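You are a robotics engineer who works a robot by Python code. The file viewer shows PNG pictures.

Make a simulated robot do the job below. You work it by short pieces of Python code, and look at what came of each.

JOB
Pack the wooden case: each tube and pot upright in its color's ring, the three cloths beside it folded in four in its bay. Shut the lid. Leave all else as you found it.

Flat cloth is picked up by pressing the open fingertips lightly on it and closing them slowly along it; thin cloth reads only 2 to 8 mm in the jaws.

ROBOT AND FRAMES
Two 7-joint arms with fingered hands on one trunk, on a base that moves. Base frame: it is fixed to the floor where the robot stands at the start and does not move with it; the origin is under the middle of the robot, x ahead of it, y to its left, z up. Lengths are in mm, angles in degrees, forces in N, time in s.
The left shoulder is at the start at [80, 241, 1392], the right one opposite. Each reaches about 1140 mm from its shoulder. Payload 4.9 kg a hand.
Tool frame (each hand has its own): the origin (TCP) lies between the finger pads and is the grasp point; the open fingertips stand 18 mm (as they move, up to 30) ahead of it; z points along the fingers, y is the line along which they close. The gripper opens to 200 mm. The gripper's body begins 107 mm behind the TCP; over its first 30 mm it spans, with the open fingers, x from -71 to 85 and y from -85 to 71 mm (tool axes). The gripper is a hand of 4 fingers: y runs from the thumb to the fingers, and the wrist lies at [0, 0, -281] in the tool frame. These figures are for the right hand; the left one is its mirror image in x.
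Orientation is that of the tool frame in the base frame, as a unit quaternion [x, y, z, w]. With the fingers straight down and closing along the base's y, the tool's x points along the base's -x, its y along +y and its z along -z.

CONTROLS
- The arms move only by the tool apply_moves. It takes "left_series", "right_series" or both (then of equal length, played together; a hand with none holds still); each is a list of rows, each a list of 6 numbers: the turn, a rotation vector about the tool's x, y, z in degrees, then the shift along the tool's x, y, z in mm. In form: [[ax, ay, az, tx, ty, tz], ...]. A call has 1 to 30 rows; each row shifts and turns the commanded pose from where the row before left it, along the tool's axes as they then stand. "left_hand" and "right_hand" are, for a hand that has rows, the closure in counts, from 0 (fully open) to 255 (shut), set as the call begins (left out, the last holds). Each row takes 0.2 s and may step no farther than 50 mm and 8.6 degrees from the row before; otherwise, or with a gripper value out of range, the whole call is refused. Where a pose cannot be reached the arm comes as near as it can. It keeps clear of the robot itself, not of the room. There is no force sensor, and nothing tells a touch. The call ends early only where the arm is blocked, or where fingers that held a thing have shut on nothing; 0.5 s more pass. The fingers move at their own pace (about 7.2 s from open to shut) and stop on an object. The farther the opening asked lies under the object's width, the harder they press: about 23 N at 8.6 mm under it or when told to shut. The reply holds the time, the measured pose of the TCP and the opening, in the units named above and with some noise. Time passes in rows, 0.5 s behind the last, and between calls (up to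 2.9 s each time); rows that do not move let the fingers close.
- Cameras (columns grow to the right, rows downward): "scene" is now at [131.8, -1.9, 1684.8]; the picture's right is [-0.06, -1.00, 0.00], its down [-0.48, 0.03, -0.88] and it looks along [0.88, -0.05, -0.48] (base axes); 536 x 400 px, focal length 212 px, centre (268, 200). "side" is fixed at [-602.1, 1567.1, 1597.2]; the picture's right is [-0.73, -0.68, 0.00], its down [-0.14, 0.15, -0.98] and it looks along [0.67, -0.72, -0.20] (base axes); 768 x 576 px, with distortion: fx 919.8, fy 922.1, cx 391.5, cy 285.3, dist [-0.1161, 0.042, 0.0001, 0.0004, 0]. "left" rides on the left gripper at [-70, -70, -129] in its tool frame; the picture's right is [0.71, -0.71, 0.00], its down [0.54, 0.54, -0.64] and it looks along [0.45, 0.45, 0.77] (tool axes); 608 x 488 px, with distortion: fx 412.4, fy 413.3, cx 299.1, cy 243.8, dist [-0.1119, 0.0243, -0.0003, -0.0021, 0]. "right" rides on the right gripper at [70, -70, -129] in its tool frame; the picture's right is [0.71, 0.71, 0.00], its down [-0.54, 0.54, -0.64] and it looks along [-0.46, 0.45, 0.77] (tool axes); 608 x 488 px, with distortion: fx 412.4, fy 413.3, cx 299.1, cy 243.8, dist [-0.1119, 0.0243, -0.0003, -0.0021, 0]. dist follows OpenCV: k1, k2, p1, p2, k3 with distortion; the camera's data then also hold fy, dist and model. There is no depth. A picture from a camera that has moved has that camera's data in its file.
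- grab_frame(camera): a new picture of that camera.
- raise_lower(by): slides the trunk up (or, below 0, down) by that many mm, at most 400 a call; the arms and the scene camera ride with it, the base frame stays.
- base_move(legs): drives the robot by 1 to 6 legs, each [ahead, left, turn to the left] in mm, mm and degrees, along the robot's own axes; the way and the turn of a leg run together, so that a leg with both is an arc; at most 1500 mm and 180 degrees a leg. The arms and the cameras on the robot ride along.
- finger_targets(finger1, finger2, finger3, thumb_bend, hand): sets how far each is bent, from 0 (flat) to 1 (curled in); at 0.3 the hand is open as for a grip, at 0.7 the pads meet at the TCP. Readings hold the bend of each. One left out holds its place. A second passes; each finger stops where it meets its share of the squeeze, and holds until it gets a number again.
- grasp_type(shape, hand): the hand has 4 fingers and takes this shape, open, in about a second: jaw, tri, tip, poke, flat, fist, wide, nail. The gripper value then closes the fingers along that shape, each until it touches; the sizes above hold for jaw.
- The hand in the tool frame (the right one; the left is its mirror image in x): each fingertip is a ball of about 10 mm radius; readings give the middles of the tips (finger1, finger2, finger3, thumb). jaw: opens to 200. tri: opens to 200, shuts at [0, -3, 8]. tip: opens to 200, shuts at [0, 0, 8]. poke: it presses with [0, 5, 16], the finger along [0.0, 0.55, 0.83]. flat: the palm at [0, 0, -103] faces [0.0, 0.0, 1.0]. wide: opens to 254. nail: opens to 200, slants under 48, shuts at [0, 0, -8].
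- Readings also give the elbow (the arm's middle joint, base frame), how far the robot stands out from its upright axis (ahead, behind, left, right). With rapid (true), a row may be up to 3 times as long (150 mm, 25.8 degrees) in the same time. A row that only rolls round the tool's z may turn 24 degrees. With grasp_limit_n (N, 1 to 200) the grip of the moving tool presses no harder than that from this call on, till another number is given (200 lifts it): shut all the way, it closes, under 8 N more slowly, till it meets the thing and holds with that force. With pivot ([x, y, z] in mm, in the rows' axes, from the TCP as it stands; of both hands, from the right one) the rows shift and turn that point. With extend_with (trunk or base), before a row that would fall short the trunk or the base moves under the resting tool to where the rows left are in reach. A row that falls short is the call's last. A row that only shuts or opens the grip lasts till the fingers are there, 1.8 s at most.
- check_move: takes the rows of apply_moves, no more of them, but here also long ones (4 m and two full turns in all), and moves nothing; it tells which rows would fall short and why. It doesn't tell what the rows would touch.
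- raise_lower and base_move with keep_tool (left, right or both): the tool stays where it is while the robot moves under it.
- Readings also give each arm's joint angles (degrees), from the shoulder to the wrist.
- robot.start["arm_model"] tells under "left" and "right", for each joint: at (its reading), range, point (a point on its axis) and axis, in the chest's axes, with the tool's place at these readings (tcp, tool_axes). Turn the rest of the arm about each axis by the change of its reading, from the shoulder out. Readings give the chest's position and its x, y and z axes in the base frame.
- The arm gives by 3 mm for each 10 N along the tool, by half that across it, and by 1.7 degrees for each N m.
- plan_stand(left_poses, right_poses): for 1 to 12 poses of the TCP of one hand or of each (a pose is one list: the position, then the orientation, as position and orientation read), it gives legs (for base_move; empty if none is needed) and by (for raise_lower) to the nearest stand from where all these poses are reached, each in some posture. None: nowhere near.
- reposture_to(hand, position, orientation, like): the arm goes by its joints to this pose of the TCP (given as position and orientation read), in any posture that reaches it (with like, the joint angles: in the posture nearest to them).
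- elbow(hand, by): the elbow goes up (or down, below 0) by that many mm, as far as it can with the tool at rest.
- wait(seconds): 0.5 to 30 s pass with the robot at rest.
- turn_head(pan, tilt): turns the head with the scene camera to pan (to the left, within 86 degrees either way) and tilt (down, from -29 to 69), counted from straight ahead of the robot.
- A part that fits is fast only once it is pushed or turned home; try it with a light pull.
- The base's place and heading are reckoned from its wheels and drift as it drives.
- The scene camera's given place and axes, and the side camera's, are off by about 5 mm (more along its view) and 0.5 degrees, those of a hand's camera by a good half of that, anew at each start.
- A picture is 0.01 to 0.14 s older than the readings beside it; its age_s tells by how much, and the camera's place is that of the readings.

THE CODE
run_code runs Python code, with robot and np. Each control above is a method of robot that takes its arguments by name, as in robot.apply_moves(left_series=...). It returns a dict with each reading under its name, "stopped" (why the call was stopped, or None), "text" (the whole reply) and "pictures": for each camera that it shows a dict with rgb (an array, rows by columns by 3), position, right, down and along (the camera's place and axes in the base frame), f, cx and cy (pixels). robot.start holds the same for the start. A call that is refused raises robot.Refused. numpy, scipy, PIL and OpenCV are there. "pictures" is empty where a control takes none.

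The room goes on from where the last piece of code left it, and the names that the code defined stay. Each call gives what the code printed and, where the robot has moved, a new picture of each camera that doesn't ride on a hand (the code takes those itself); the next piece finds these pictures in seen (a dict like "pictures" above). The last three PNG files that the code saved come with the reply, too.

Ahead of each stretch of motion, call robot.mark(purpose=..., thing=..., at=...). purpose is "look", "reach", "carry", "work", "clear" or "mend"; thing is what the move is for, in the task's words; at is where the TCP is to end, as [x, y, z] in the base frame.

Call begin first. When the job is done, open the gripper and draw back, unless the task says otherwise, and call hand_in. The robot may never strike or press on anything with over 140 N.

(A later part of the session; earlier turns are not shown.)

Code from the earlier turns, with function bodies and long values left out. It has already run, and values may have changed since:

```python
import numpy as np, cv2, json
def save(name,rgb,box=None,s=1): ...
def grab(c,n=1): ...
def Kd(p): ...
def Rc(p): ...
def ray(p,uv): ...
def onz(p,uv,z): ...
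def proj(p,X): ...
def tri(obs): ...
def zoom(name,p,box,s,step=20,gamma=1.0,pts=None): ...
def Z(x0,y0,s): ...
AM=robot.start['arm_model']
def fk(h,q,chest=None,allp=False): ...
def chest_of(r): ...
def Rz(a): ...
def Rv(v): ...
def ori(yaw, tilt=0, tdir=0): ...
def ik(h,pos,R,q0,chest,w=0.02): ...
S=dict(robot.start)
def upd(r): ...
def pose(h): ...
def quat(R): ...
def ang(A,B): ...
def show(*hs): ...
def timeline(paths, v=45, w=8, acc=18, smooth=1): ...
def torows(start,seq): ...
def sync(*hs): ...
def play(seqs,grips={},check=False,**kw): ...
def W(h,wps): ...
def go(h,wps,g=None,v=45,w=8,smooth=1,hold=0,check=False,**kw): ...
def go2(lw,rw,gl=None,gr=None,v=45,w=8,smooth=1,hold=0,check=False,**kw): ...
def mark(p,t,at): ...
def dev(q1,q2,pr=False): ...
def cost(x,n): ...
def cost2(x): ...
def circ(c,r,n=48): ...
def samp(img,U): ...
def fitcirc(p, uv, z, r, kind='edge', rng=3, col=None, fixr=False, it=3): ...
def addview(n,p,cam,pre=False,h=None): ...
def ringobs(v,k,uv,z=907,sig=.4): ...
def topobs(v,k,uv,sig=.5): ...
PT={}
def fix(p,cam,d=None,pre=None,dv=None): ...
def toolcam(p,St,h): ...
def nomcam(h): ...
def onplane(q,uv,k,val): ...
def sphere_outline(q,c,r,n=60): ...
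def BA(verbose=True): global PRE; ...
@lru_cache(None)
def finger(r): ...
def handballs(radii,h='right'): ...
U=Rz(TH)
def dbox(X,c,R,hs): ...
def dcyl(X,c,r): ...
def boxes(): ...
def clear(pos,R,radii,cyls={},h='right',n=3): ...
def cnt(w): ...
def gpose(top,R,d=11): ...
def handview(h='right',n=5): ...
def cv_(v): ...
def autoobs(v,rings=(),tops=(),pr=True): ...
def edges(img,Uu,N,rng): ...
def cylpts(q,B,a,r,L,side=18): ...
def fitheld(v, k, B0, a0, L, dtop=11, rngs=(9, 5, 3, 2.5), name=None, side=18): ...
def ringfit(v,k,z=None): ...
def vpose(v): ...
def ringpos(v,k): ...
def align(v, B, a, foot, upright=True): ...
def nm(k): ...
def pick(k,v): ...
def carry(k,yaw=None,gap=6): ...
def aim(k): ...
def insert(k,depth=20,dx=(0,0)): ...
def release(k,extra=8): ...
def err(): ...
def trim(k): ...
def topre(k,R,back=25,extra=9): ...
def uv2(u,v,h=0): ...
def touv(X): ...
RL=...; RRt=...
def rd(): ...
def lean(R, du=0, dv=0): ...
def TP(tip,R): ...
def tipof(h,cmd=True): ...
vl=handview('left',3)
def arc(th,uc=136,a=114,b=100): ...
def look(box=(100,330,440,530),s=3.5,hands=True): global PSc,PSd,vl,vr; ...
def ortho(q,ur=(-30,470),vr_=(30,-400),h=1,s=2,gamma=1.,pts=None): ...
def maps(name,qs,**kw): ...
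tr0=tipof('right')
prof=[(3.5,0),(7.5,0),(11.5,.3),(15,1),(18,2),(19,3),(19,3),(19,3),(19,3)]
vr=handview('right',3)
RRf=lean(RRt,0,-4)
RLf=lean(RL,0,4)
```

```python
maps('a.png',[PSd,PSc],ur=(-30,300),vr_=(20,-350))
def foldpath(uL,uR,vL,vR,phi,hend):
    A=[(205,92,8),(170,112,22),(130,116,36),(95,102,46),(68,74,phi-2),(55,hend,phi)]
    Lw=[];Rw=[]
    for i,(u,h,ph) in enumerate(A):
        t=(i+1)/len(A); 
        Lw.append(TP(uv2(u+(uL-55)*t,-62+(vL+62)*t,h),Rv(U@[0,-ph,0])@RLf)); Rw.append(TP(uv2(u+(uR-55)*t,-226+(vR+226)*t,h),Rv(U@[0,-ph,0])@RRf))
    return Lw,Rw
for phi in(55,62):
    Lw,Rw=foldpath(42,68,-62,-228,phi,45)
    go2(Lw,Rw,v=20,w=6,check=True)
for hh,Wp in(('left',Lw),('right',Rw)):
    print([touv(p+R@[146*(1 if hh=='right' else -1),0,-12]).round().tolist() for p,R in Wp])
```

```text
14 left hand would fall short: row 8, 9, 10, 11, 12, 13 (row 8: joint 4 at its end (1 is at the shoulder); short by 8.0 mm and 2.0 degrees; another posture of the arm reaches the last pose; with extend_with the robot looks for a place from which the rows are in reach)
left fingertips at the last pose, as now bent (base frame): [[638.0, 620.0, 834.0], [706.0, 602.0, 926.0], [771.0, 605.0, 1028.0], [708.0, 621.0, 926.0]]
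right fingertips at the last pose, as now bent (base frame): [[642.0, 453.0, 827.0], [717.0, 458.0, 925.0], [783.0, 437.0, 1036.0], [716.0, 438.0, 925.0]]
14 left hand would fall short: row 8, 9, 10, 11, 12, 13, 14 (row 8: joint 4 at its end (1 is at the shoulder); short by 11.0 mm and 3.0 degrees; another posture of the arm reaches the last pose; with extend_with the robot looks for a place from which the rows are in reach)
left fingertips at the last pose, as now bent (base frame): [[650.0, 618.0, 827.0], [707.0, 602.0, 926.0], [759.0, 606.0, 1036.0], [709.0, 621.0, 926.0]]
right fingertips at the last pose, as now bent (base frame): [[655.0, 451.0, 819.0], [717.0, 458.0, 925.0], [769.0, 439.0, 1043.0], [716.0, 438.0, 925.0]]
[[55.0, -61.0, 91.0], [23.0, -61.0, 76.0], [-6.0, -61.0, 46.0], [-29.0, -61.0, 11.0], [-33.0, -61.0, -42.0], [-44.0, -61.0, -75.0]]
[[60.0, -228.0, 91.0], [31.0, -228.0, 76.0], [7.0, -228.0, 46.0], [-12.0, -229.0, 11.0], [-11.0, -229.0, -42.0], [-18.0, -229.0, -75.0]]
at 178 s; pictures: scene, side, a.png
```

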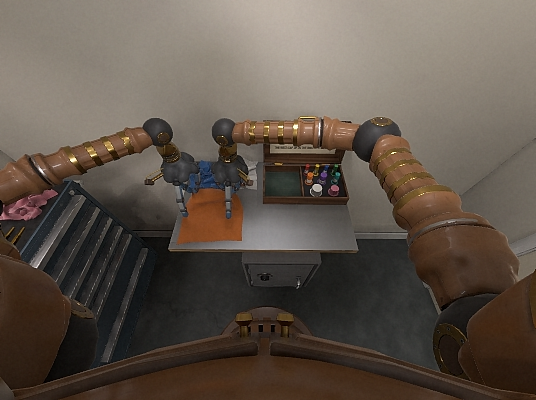

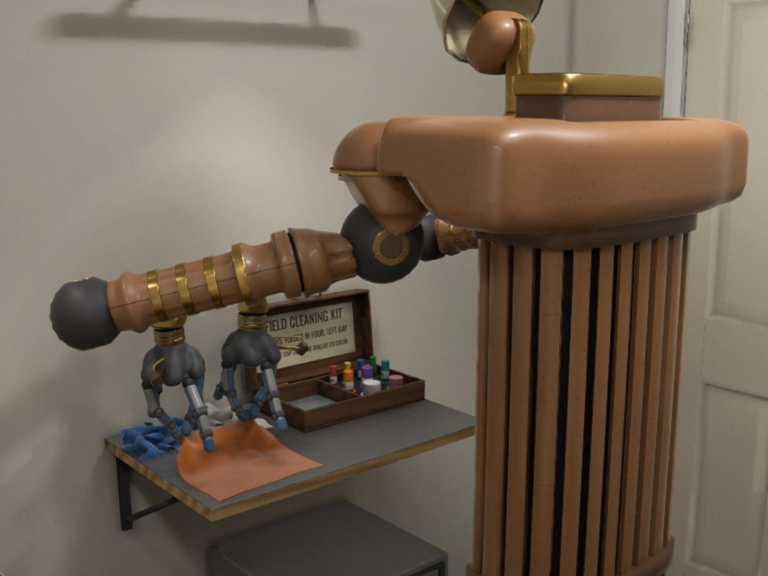

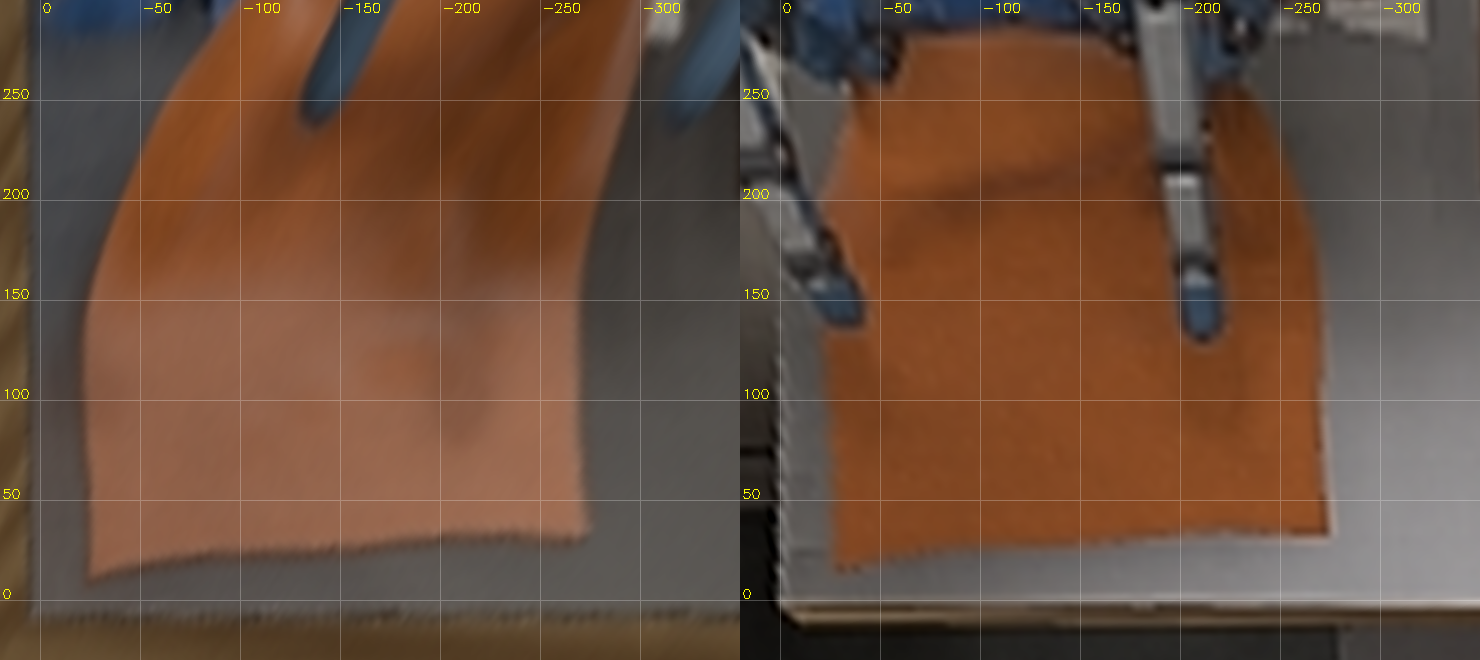

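```python
def spareclear(seq,h,sides=(1,)):
    m=1e9
    for p,R in seq:
        for sd_ in sides:
            s=sd_*(1 if h=='right' else -1)
            for t in np.linspace(0,1,8):
                X=touv(p+R@[s*(57+89*t),0,-112+100*t]); m=min(m,dbox(X[None],np.array([228,-358,-12]),np.eye(3),np.array([228,358,12]))[0]-11)
    return round(m,1)
def foldpath(uL,uR,vL,vR,phi,hend):
    A=[(205,92,8),(172,114,21),(132,120,33),(96,105,42),(70,76,phi-4),(55,hend,phi)]
    Lw=[];Rw=[]
    for i,(u,h,ph) in enumerate(A):
        t=(i+1)/len(A); 
        Lw.append(TP(uv2(u+(uL-55)*t,-62+(vL+62)*t,h),Rv(U@[0,-ph,0])@RLf)); Rw.append(TP(uv2(u+(uR-55)*t,-226+(vR+226)*t,h),Rv(U@[0,-ph,0])@RRf))
    return Lw,Rw
Lw,Rw=foldpath(48,68,-64,-232,53,45)
a_,b_=timeline([W('left',Lw),W('right',Rw)],20,6); print(spareclear(a_,'left'),spareclear(b_,'right'))
mark('work','orange cloth',Rw[-1][0])
r=upd(robot.raise_lower(by=70,keep_tool='both')); rd(); print(S['chest position'])
r=go2(Lw,Rw,v=20,w=6,check=True)
```

```text
25.4 13.4
left uv [224.7 -62.1  73.8] dz -0.2 w 0.0 tips [-0.3  9.9 12.7] [-0.4 -8.5  9.6] low [51.8 53.6] t 179.4
right uv [ 226.1 -225.6   73.2] dz -0.8 w 0.0 tips [ 1.5 13.5  9.7] [-0.2 -6.8  8.7] low [54.4 54.1] t 179.4
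[238.2, 350.9, 1457.1]
13 left hand would fall short: row 12, 13 (row 12: joint 1, 3 at its end (1 is at the shoulder); short by 21.0 mm and 2.0 degrees; another posture of the arm reaches the last pose; with extend_with the robot looks for a place from which the rows are in reach)
left fingertips at the last pose, as now bent (base frame): [[641.0, 618.0, 837.0], [712.0, 599.0, 926.0], [781.0, 602.0, 1026.0], [714.0, 618.0, 926.0]]
right fingertips at the last pose, as now bent (base frame): [[638.0, 449.0, 830.0], [717.0, 454.0, 925.0], [786.0, 433.0, 1034.0], [715.0, 434.0, 925.0]]
at 180 s; pictures: scene, side
```

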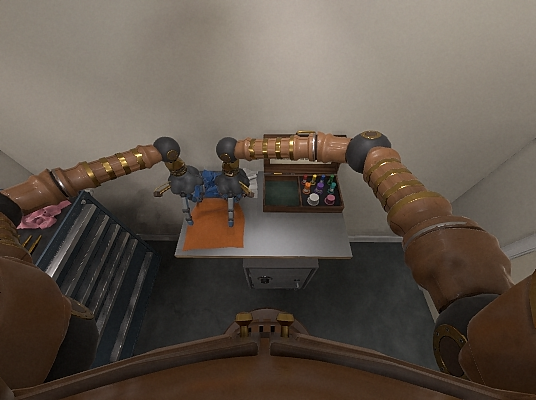

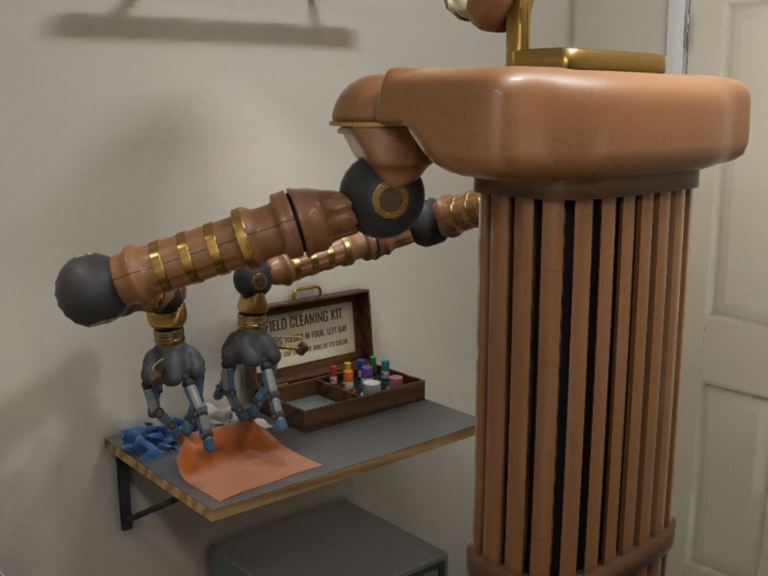

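```python
def foldpath(uL,uR,vL,vR,phi,hend,aL,aR):
    A=[(205,92,8),(172,114,21),(132,120,33),(96,105,phi-10),(70,76,phi-4),(55,hend,phi)]
    Lw=[];Rw=[]
    for i,(u,h,ph) in enumerate(A):
        t=(i+1)/len(A); 
        Lw.append(TP(uv2(u+(uL-55)*t,-62+(vL+62)*t,h),Rv(U@[0,-ph,0])@lean(RL,0,4+(aL-4)*t))); Rw.append(TP(uv2(u+(uR-55)*t,-226+(vR+226)*t,h),Rv(U@[0,-ph,0])@lean(RRt,0,-4+(aR+4)*t)))
    return Lw,Rw
for aL,aR,phi in[(-3,-9,52),(-8,-14,52),(-8,-14,56)]:
    Lw,Rw=foldpath(36,56,-64,-232,phi,24,aL,aR)
    a_,b_=timeline([W('left',Lw),W('right',Rw)],20,6); print(aL,aR,phi,spareclear(a_,'left'),spareclear(b_,'right'))
    r=go2(Lw,Rw,v=20,w=6,check=True)
```

```text
-3 -9 52 33.0 20.6
15 left hand would fall short: row 12, 13, 14, 15 (row 12: joint 1, 3 at its end (1 is at the shoulder); short by 10.0 mm and 1.0 degrees; another posture of the arm reaches the last pose; with extend_with the robot looks for a place from which the rows are in reach)
left fingertips at the last pose, as now bent (base frame): [[627.0, 619.0, 817.0], [702.0, 601.0, 904.0], [771.0, 603.0, 1004.0], [701.0, 619.0, 905.0]]
right fingertips at the last pose, as now bent (base frame): [[625.0, 450.0, 811.0], [704.0, 455.0, 904.0], [776.0, 433.0, 1011.0], [704.0, 435.0, 904.0]]
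-8 -14 52 33.0 20.4
15 left hand would fall short: row 12, 13, 14, 15 (row 12: joint 1, 3 at its end (1 is at the shoulder); short by 14.0 mm and 2.0 degrees; another posture of the arm reaches the last pose; with extend_with the robot looks for a place from which the rows are in reach)
left fingertips at the last pose, as now bent (base frame): [[627.0, 619.0, 817.0], [702.0, 601.0, 903.0], [770.0, 602.0, 1004.0], [701.0, 619.0, 906.0]]
right fingertips at the last pose, as now bent (base frame): [[625.0, 449.0, 810.0], [703.0, 455.0, 905.0], [777.0, 432.0, 1011.0], [705.0, 435.0, 904.0]]
-8 -14 56 24.8 12.5
15 left hand would fall short: row 11, 12, 13, 14, 15 (row 11: joint 1, 3 at its end (1 is at the shoulder); short by 7.0 mm and 1.0 degrees; another posture of the arm reaches the last pose; with extend_with the robot looks for a place from which the rows are in reach)
left fingertips at the last pose, as now bent (base frame): [[634.0, 618.0, 812.0], [703.0, 601.0, 903.0], [764.0, 603.0, 1008.0], [701.0, 619.0, 906.0]]
right fingertips at the last pose, as now bent (base frame): [[631.0, 449.0, 805.0], [703.0, 455.0, 905.0], [769.0, 433.0, 1016.0], [704.0, 435.0, 904.0]]
at 183 s; pictures: scene, side
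```

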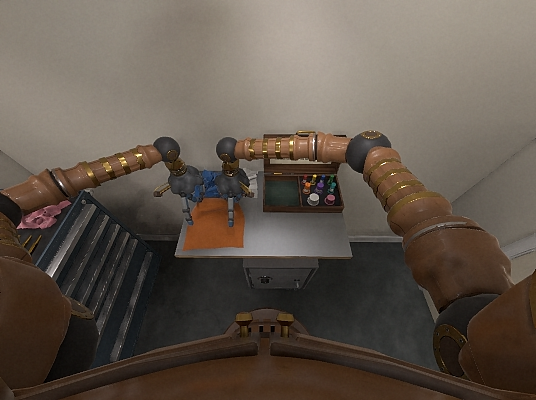

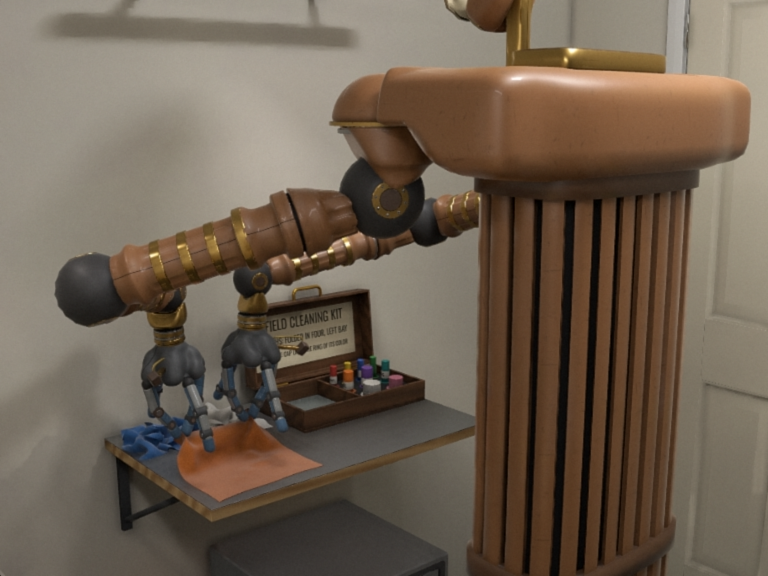

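```python
def tilt(R,ph): return Rv(U@[0,-ph,0])@R
TESTS={'left':[TP(uv2(36,-64,24),tilt(RLf,55)),TP(uv2(96,-64,105),tilt(RLf,45)),TP(uv2(295,-20,10),RL),TP(uv2(425,-30,10),tilt(RL,20)),TP(uv2(300,-385,60),tilt(RL,10)),TP(uv2(100,-60,280),RL)],
'right':[TP(uv2(56,-232,24),tilt(RRf,55)),TP(uv2(96,-232,105),tilt(RRf,45)),TP(uv2(300,-180,10),RRt),TP(uv2(425,-170,10),tilt(RRt,20)),TP(uv2(350,-450,30),tilt(RRt,15)),TP(uv2(425,-530,265),tilt(RRt,50)),TP(uv2(100,-240,280),RRt)]}
c_,A_=chest_of(S)
for du,dv,dz in[(0,0,0),(-60,0,-70),(-90,0,-70),(-60,50,-70),(-90,50,-70),(-90,50,-140),(-60,0,0),(-90,50,0)]:
    ch=(c_+U@[du,dv,dz],A_); out=[]
    for h in TESTS:
        for p,R in TESTS[h]:
            q,e=ik(h,p,R,np.array([60,80,-100,110,75,-75,S[h+'_joint angles'][6]]),ch,.05); rg_=np.array(AM[h]['range'])
            out.append(int(-e) if e>1 else int(np.minimum(q-rg_[:,0],rg_[:,1]-q).min()))
    print(du,dv,dz,out)
```

```text
0 0 0 [-47, 1, 40, 42, 37, 15, 7, 10, 41, 36, 39, 34, 26]
-60 0 -70 [0, 3, 37, 47, 37, 23, 8, 14, 37, -2, 44, 34, 23]
-90 0 -70 [0, 7, 37, 48, 38, 23, 12, 17, 21, -21, 44, 33, 22]
-60 50 -70 [0, 2, 37, 47, 37, 24, 9, 14, 37, 35, 44, 34, 23]
-90 50 -70 [4, 5, 37, 48, 38, 23, 12, 17, 37, -2, 44, 34, 23]
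-90 50 -140 [0, 1, 33, 43, 34, 20, 8, 15, 33, 28, 40, 28, 20]
-60 0 0 [-5, 9, 42, 45, 41, 24, 14, 17, 25, -18, 41, 39, 25]
-90 50 0 [1, 12, 42, 46, 43, 26, 18, 21, 25, -19, 42, 39, 26]
at 183 s; pictures: none, as the robot has not moved
```

```python
mark('work','orange cloth',uv2(56,-232,30))
r=upd(robot.base_move(legs=[[-85,50,0]],keep_tool='both')); rd(); print(S['robot x, y, heading'],S['chest position'])
sync()
Lw,Rw=foldpath(36,56,-64,-232,53,24,4,-4); r=go2(Lw,Rw,v=20,w=6,check=True)
look(); maps('a.png',[PSd,PSc],ur=(-30,300),vr_=(20,-350)); 
q=cv_(vr); print(touv(onz(q,(100/1.5,131/1.5),882.5)),touv(PT['wc1']))
```

```text
left uv [222.5 -62.   74.6] dz 0.6 w 0.0 tips [-0.3  9.9 12.7] [ 0.3 -8.6 10.1] low [52.6 53.9] t 185.4
right uv [ 223.9 -225.9   73.7] dz -0.3 w 0.0 tips [ 1.5 13.5  9.7] [-0.1 -6.2  8.1] low [54.9 55.2] t 185.4
[150.6, 406.3, -6.0] [157.2, 408.1, 1459.5]
15 every row is in reach
left fingertips at the last pose, as now bent (base frame): [[630.0, 619.0, 815.0], [702.0, 600.0, 904.0], [771.0, 603.0, 1004.0], [703.0, 618.0, 904.0]]
right fingertips at the last pose, as now bent (base frame): [[626.0, 449.0, 810.0], [704.0, 454.0, 904.0], [774.0, 433.0, 1013.0], [703.0, 435.0, 905.0]]
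[ 281.5 -322.2    0.5] [ 288.8 -319.8    0.3]
at 185 s; pictures: scene, side, b.png, c.png, a.png
```

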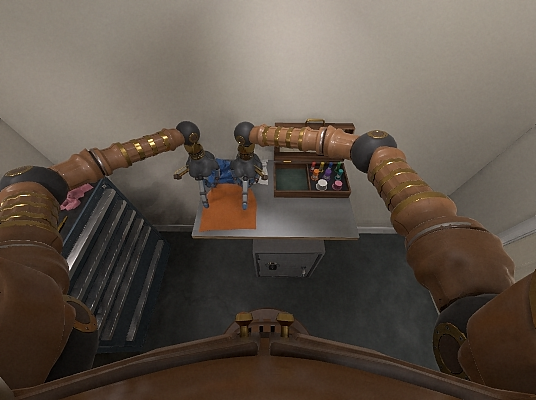

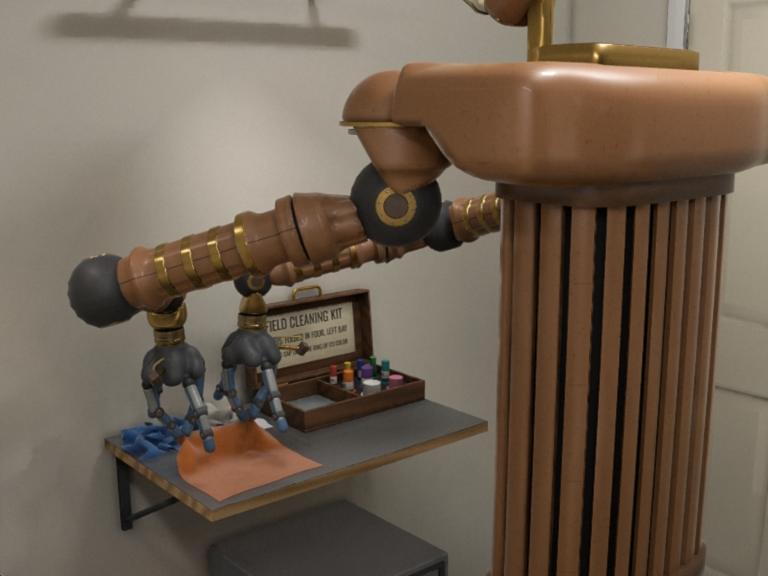

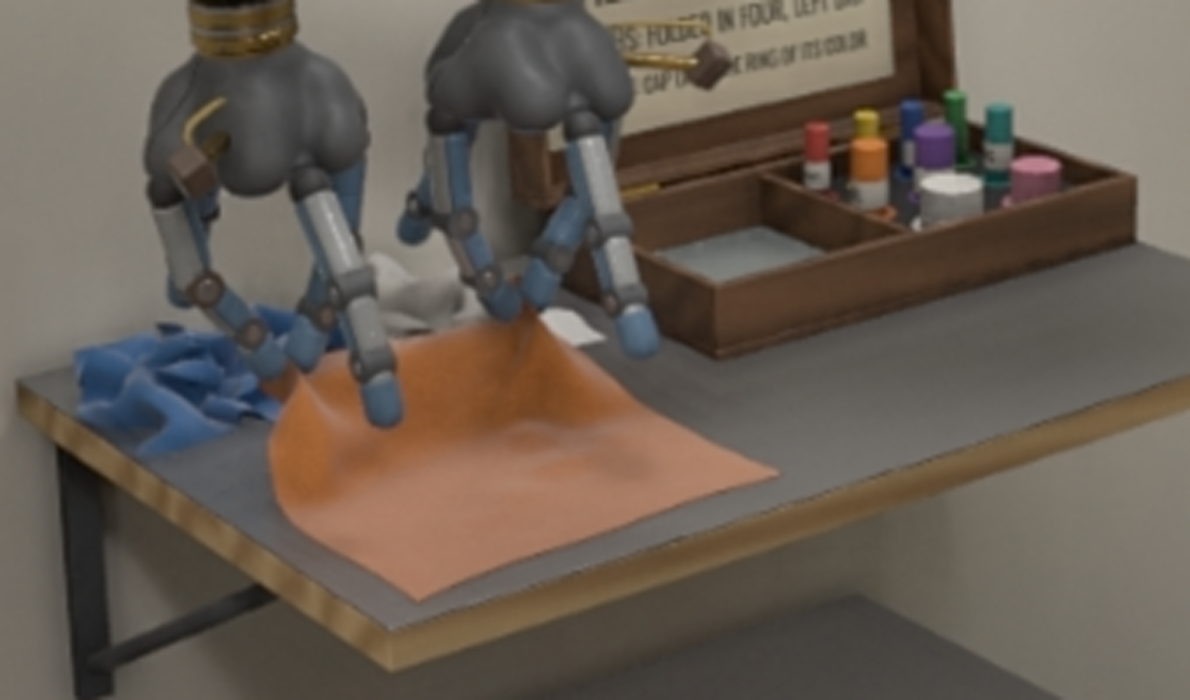

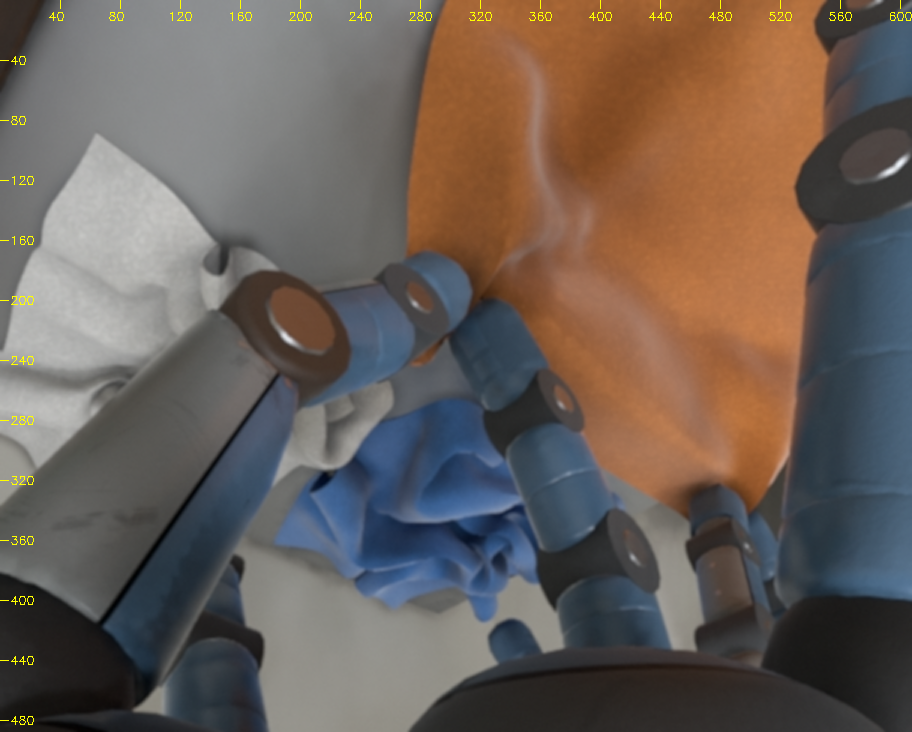

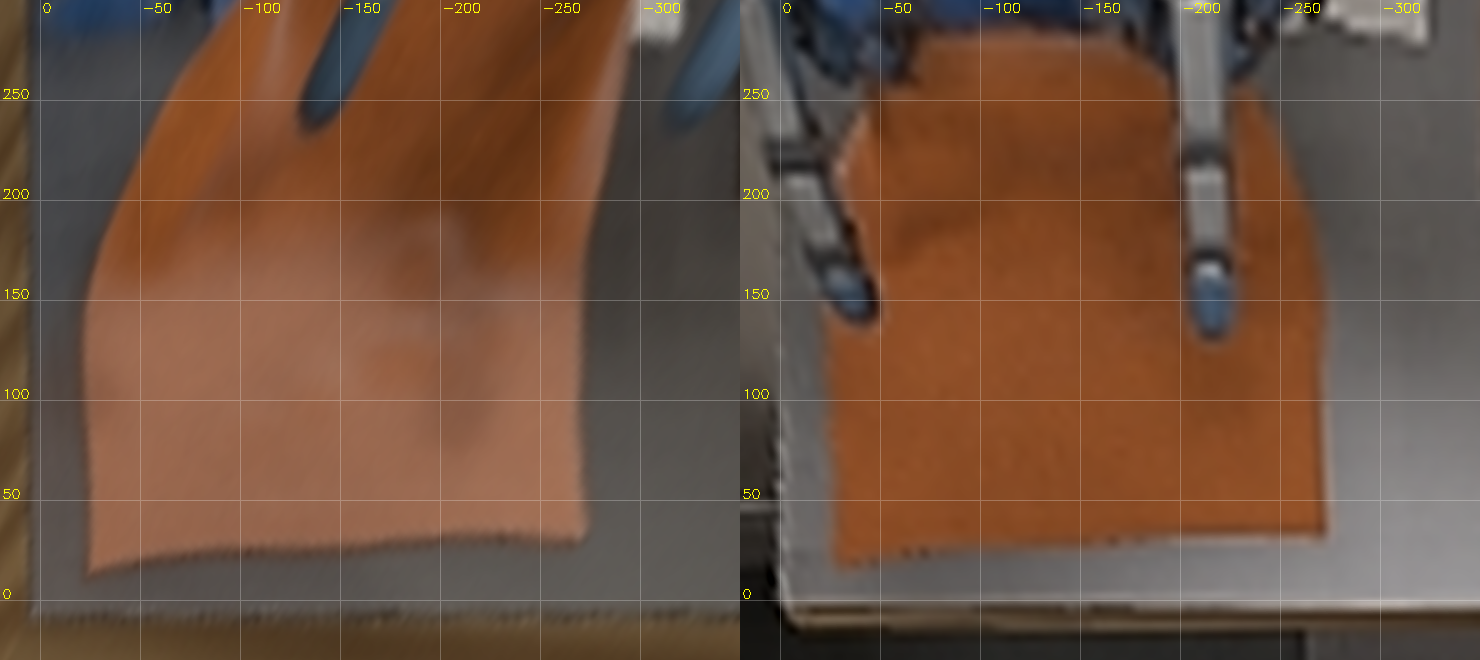

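```python
Lw,Rw=foldpath(44,62,-64,-232,53,42,4,-4)
mark('work','orange cloth',Rw[-1][0])
r=go2(Lw,Rw,v=20,w=6); rd(); look(); maps('a.png',[PSd,PSc],ur=(-30,300),vr_=(20,-350))
```

```text
STOPPED stopped in row 14 (right hand): the arm was blocked; the commanded pose is now the measured one
clock: 188.7
left_position: [714.9, 610.1, 940.3]
left_orientation: [0.898, -0.062, 0.431, 0.056]
left_grip_width: 0.0
left_shape: tip
left_bend: [0.26, 0.68, 0.22, 0.7]
left_fingertips: [[-115.0, 0.4, 5.6], [-0.3, 9.9, 12.7], [121.9, 0.3, 5.6], [0.3, -8.6, 10.1]]
left_joint angles: [92.8, 60.3, -140.1, 133.6, -15.1, -56.9, -14.1]
left_elbow: [301.0, 1008.0, 1210.0]
right_position: [702.7, 445.4, 958.5]
right_orientation: [0.031, 0.925, 0.019, 0.377]
right_grip_width: 0.0
right_shape: tip
right_bend: [0.19, 0.68, 0.16, 0.7]
right_fingertips: [[123.4, 0.0, 2.6], [1.5, 13.5, 9.7], [-129.0, 0.6, 1.2], [-0.1, -6.2, 8.1]]
right_joint angles: [11.0, 72.6, -122.3, 119.7, 16.7, -92.4, 32.3]
right_elbow: [617.0, 69.0, 1304.0]
left joints allow a turn about the tool's z of: [190.0, -200.0]
right joints allow a turn about the tool's z of: [210.0, -240.0]
trunk travel left (down, up): [-479.0, 361.0]
robot x, y, heading: [150.0, 406.5, -5.6]
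stands out: [650.0, 300.0, 700.0, 370.0]
chest position: [159.6, 408.4, 1458.9]
chest axes: [[0.9947, -0.103, -0.0062], [0.103, 0.9947, -0.002], [0.0064, 0.0013, 1.0]]
head pan, tilt: [0.0, 55.1]
stopped in row 14 (right hand): the arm was blocked; the commanded pose is now the measured one
left uv [ 50.1 -63.3  58.3] dz 0.0 w 0.0 tips [-0.3  9.9 12.7] [ 0.3 -8.6 10.1] low [40.6 41.8] t 188.7
right uv [  55.7 -228.4   76.5] dz 0.0 w 0.0 tips [ 1.5 13.5  9.7] [-0.1 -6.2  8.1] low [59.3 60.4] t 188.7
at 191 s; pictures: scene, side, b.png, c.png, a.png
```

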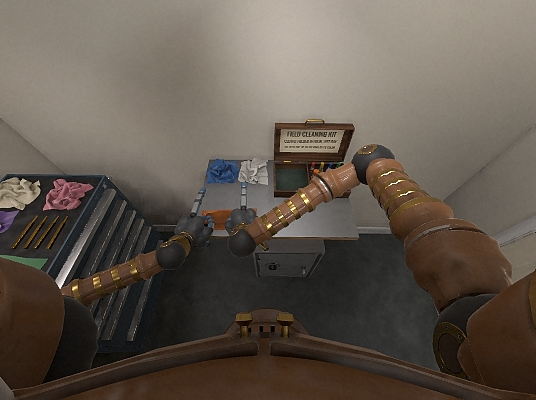

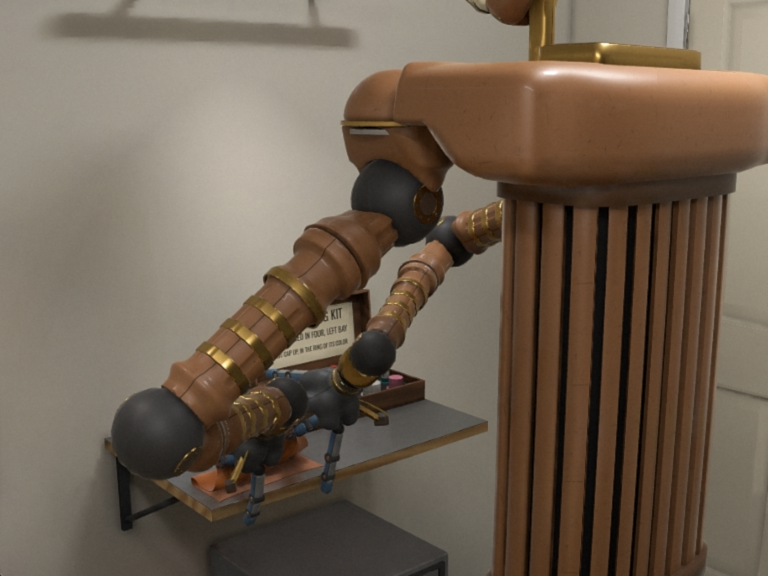

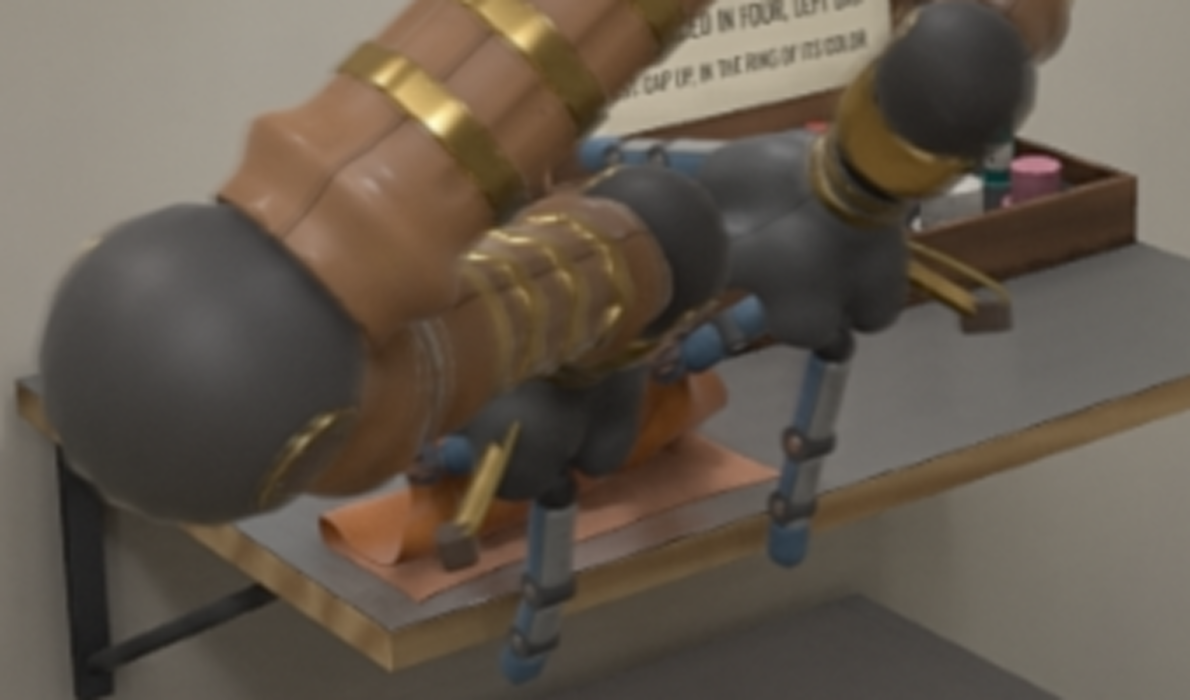

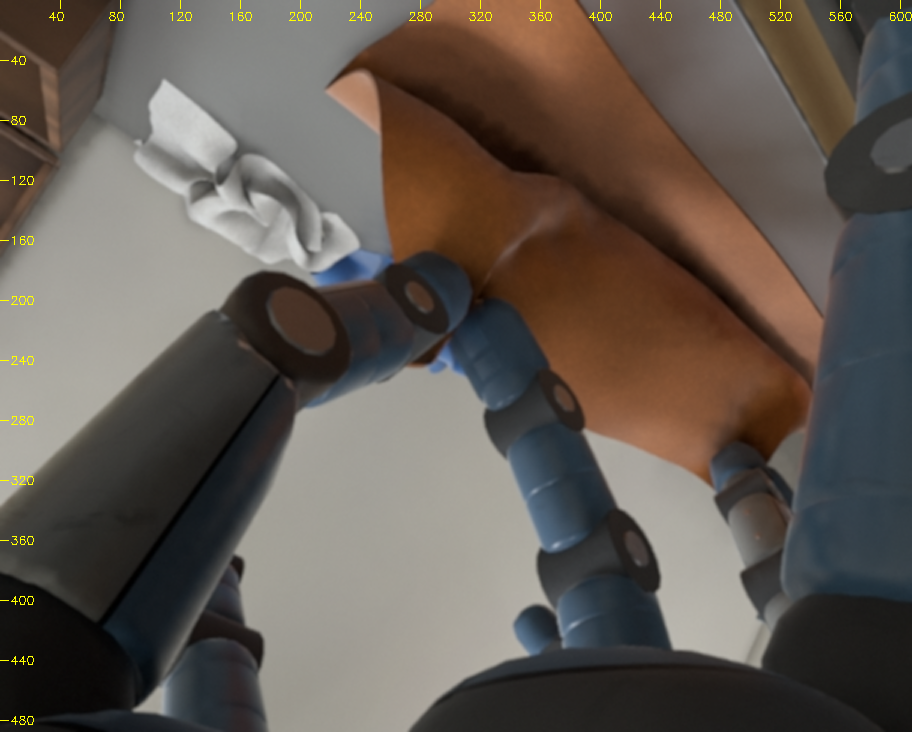

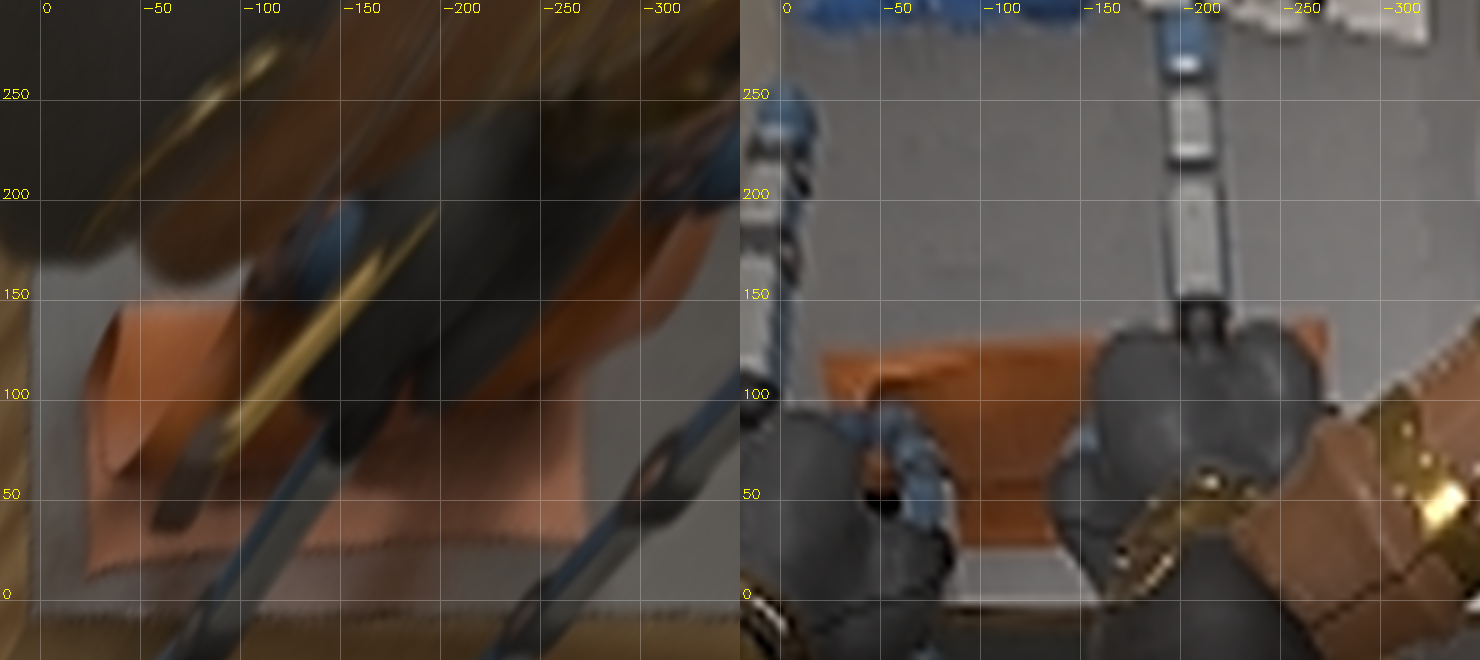

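```python
def spareclear(seq,h,sides=(0,2)):
    m=1e9; T=np.array(S[h+'_fingertips'])
    for p,R in seq:
        for i in sides:
            b=np.array([57*np.sign(T[i][0]),0,-112])
            for t in np.linspace(0,1,10):
                X=touv(p+R@(b*(1-t)+T[i]*t)); m=min(m,dbox(X[None],np.array([226,-358,-12]),np.eye(3),np.array([230,358,12]))[0]-11)
    return round(m,1)
def FL(u,h,ph,v=-63): return TP(uv2(u,v,h),tilt(RLf,ph))
def FR(u,h,ph,v=-230): return TP(uv2(u,v,h),tilt(RRf,ph))
Lw=[FL(72,84,40),FL(100,100,32),FL(128,100,26)]; Rw=[FR(78,88,33),FR(112,96,28),FR(146,92,24)]
a_,b_=timeline([W('left',Lw),W('right',Rw)],18,6); print(spareclear(a_,'left'),spareclear(b_,'right'))
mark('mend','orange cloth',Rw[-1][0])
r=go2(Lw,Rw,v=18,w=6); rd(); look(); maps('a.png',[PSd,PSc],ur=(-30,300),vr_=(20,-350))
```

```text
2.6 15.7
left uv [119.9 -62.9 109.8] dz 2.6 w 0.0 tips [-0.3  9.9 12.7] [ 0.3 -8.6 10.1] low [88.9 90.3] t 192.9
right uv [ 137.  -231.   105.3] dz 6.0 w 0.0 tips [ 1.5 13.5  9.7] [-0.1 -6.2  8.1] low [86.8 87.6] t 192.9
at 195 s; pictures: scene, side, b.png, c.png, a.png
```

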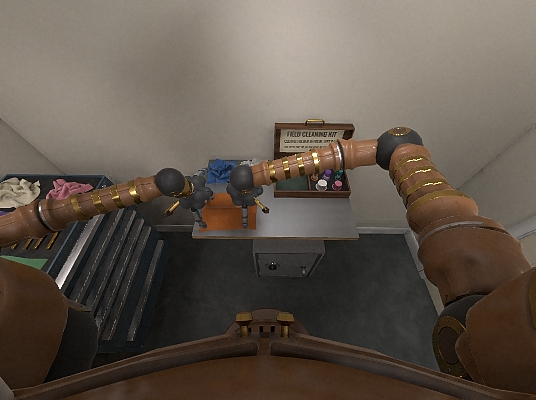

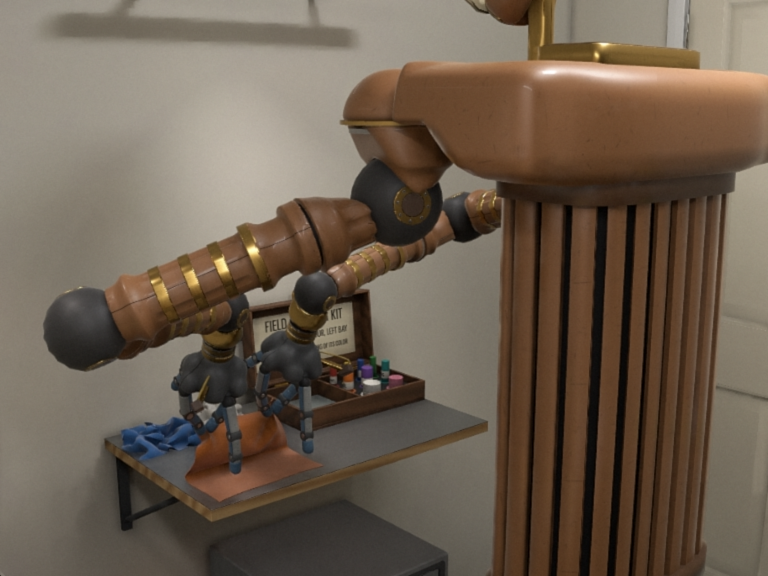

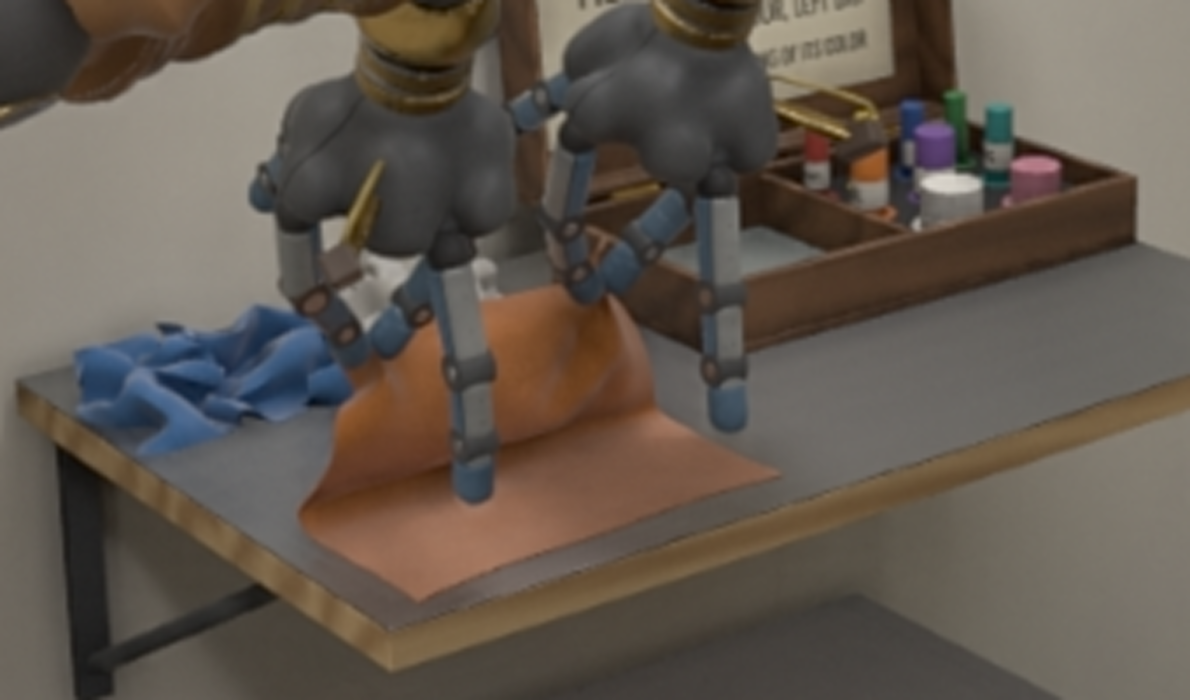

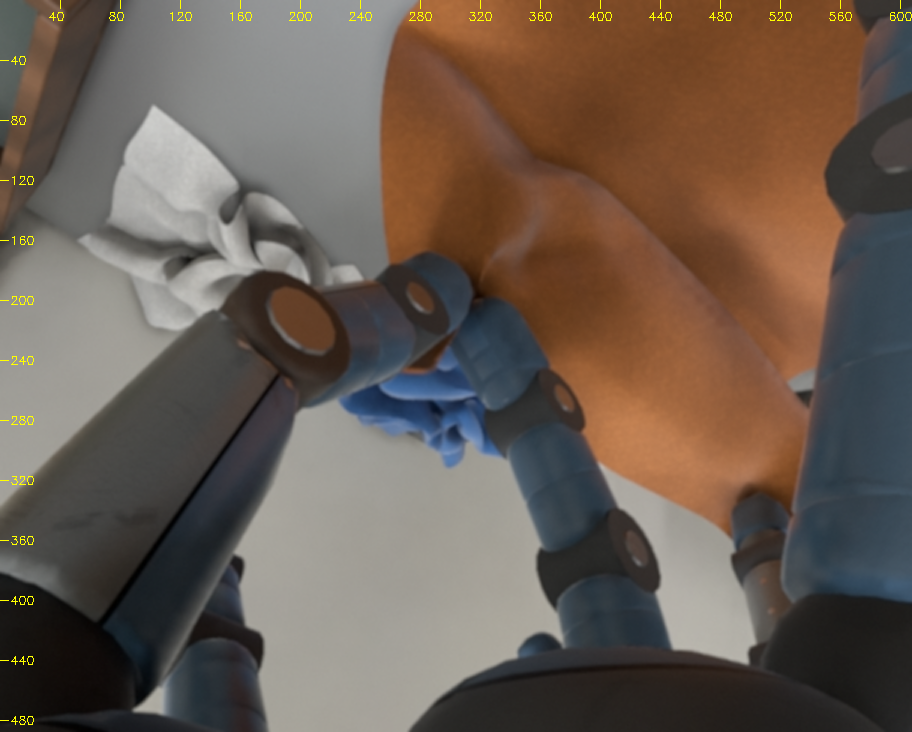

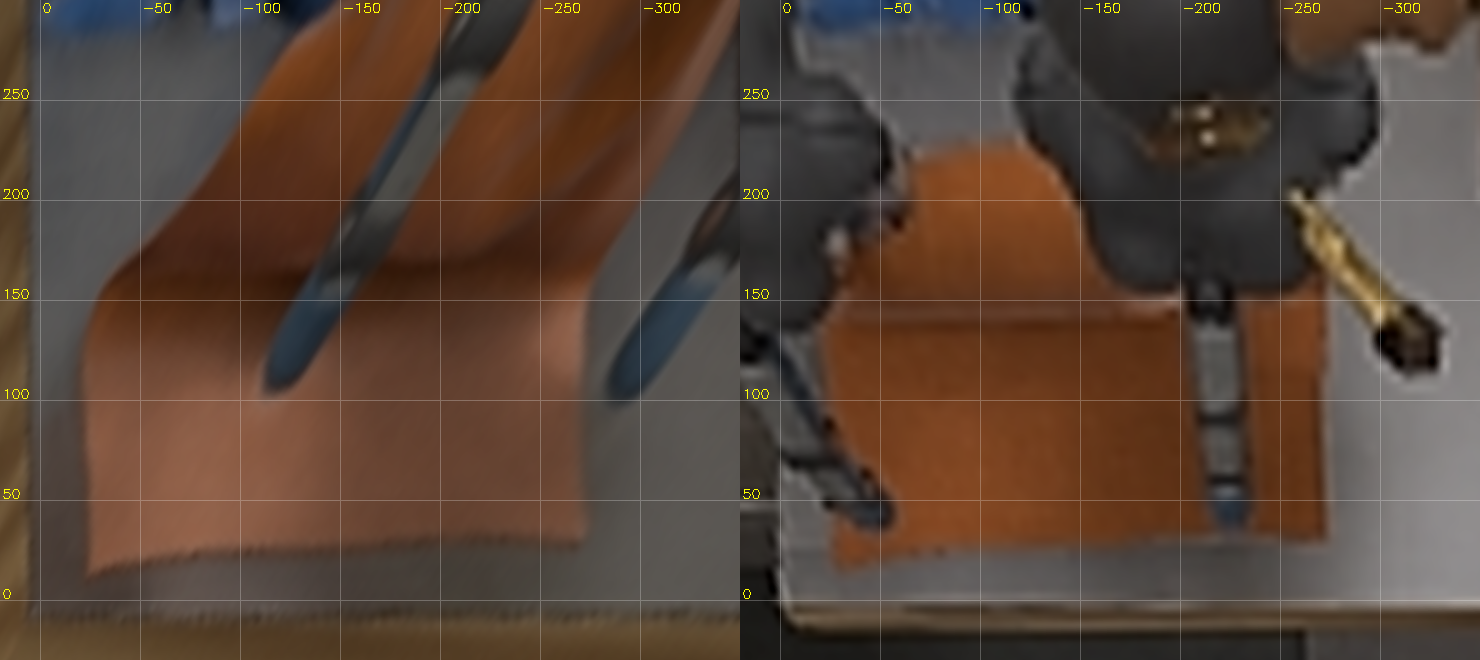

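```python
sync()
Lw=[FL(100,76,24),FL(82,58,23),FL(64,42,32),FL(44,27,48)]; Rw=[FR(118,72,21),FR(100,55,19),FR(84,41,25),FR(64,27,43)]
a_,b_=timeline([W('left',Lw),W('right',Rw)],16,6); print(spareclear(a_,'left'),spareclear(b_,'right'))
r=go2(Lw,Rw,v=16,w=6,check=True)
if min(spareclear(a_,'left'),spareclear(b_,'right'))>6 and 'every row' in r['text']:
    mark('work','orange cloth',Rw[-1][0])
    r=go2(Lw,Rw,v=16,w=6); rd(); look(); maps('b.png',[PSd,PSc],ur=(-30,200),vr_=(20,-350))
```

```text
13.6 14.9
10 every row is in reach
left fingertips at the last pose, as now bent (base frame): [[631.0, 621.0, 825.0], [711.0, 601.0, 907.0], [787.0, 603.0, 1001.0], [712.0, 619.0, 907.0]]
right fingertips at the last pose, as now bent (base frame): [[614.0, 452.0, 826.0], [713.0, 455.0, 907.0], [800.0, 431.0, 1002.0], [712.0, 436.0, 907.0]]
left uv [ 39.1 -62.5  32.5] dz 0.2 w 0.0 tips [-0.3  9.9 12.7] [ 0.3 -8.6 10.1] low [14.3 15.5] t 200.7
right uv [  59.2 -231.3   33. ] dz 0.2 w 0.0 tips [ 1.5 13.5  9.7] [-0.1 -6.2  8.1] low [15.6 16.8] t 200.7
at 203 s; pictures: scene, side, a.png, c.png, b.png
```

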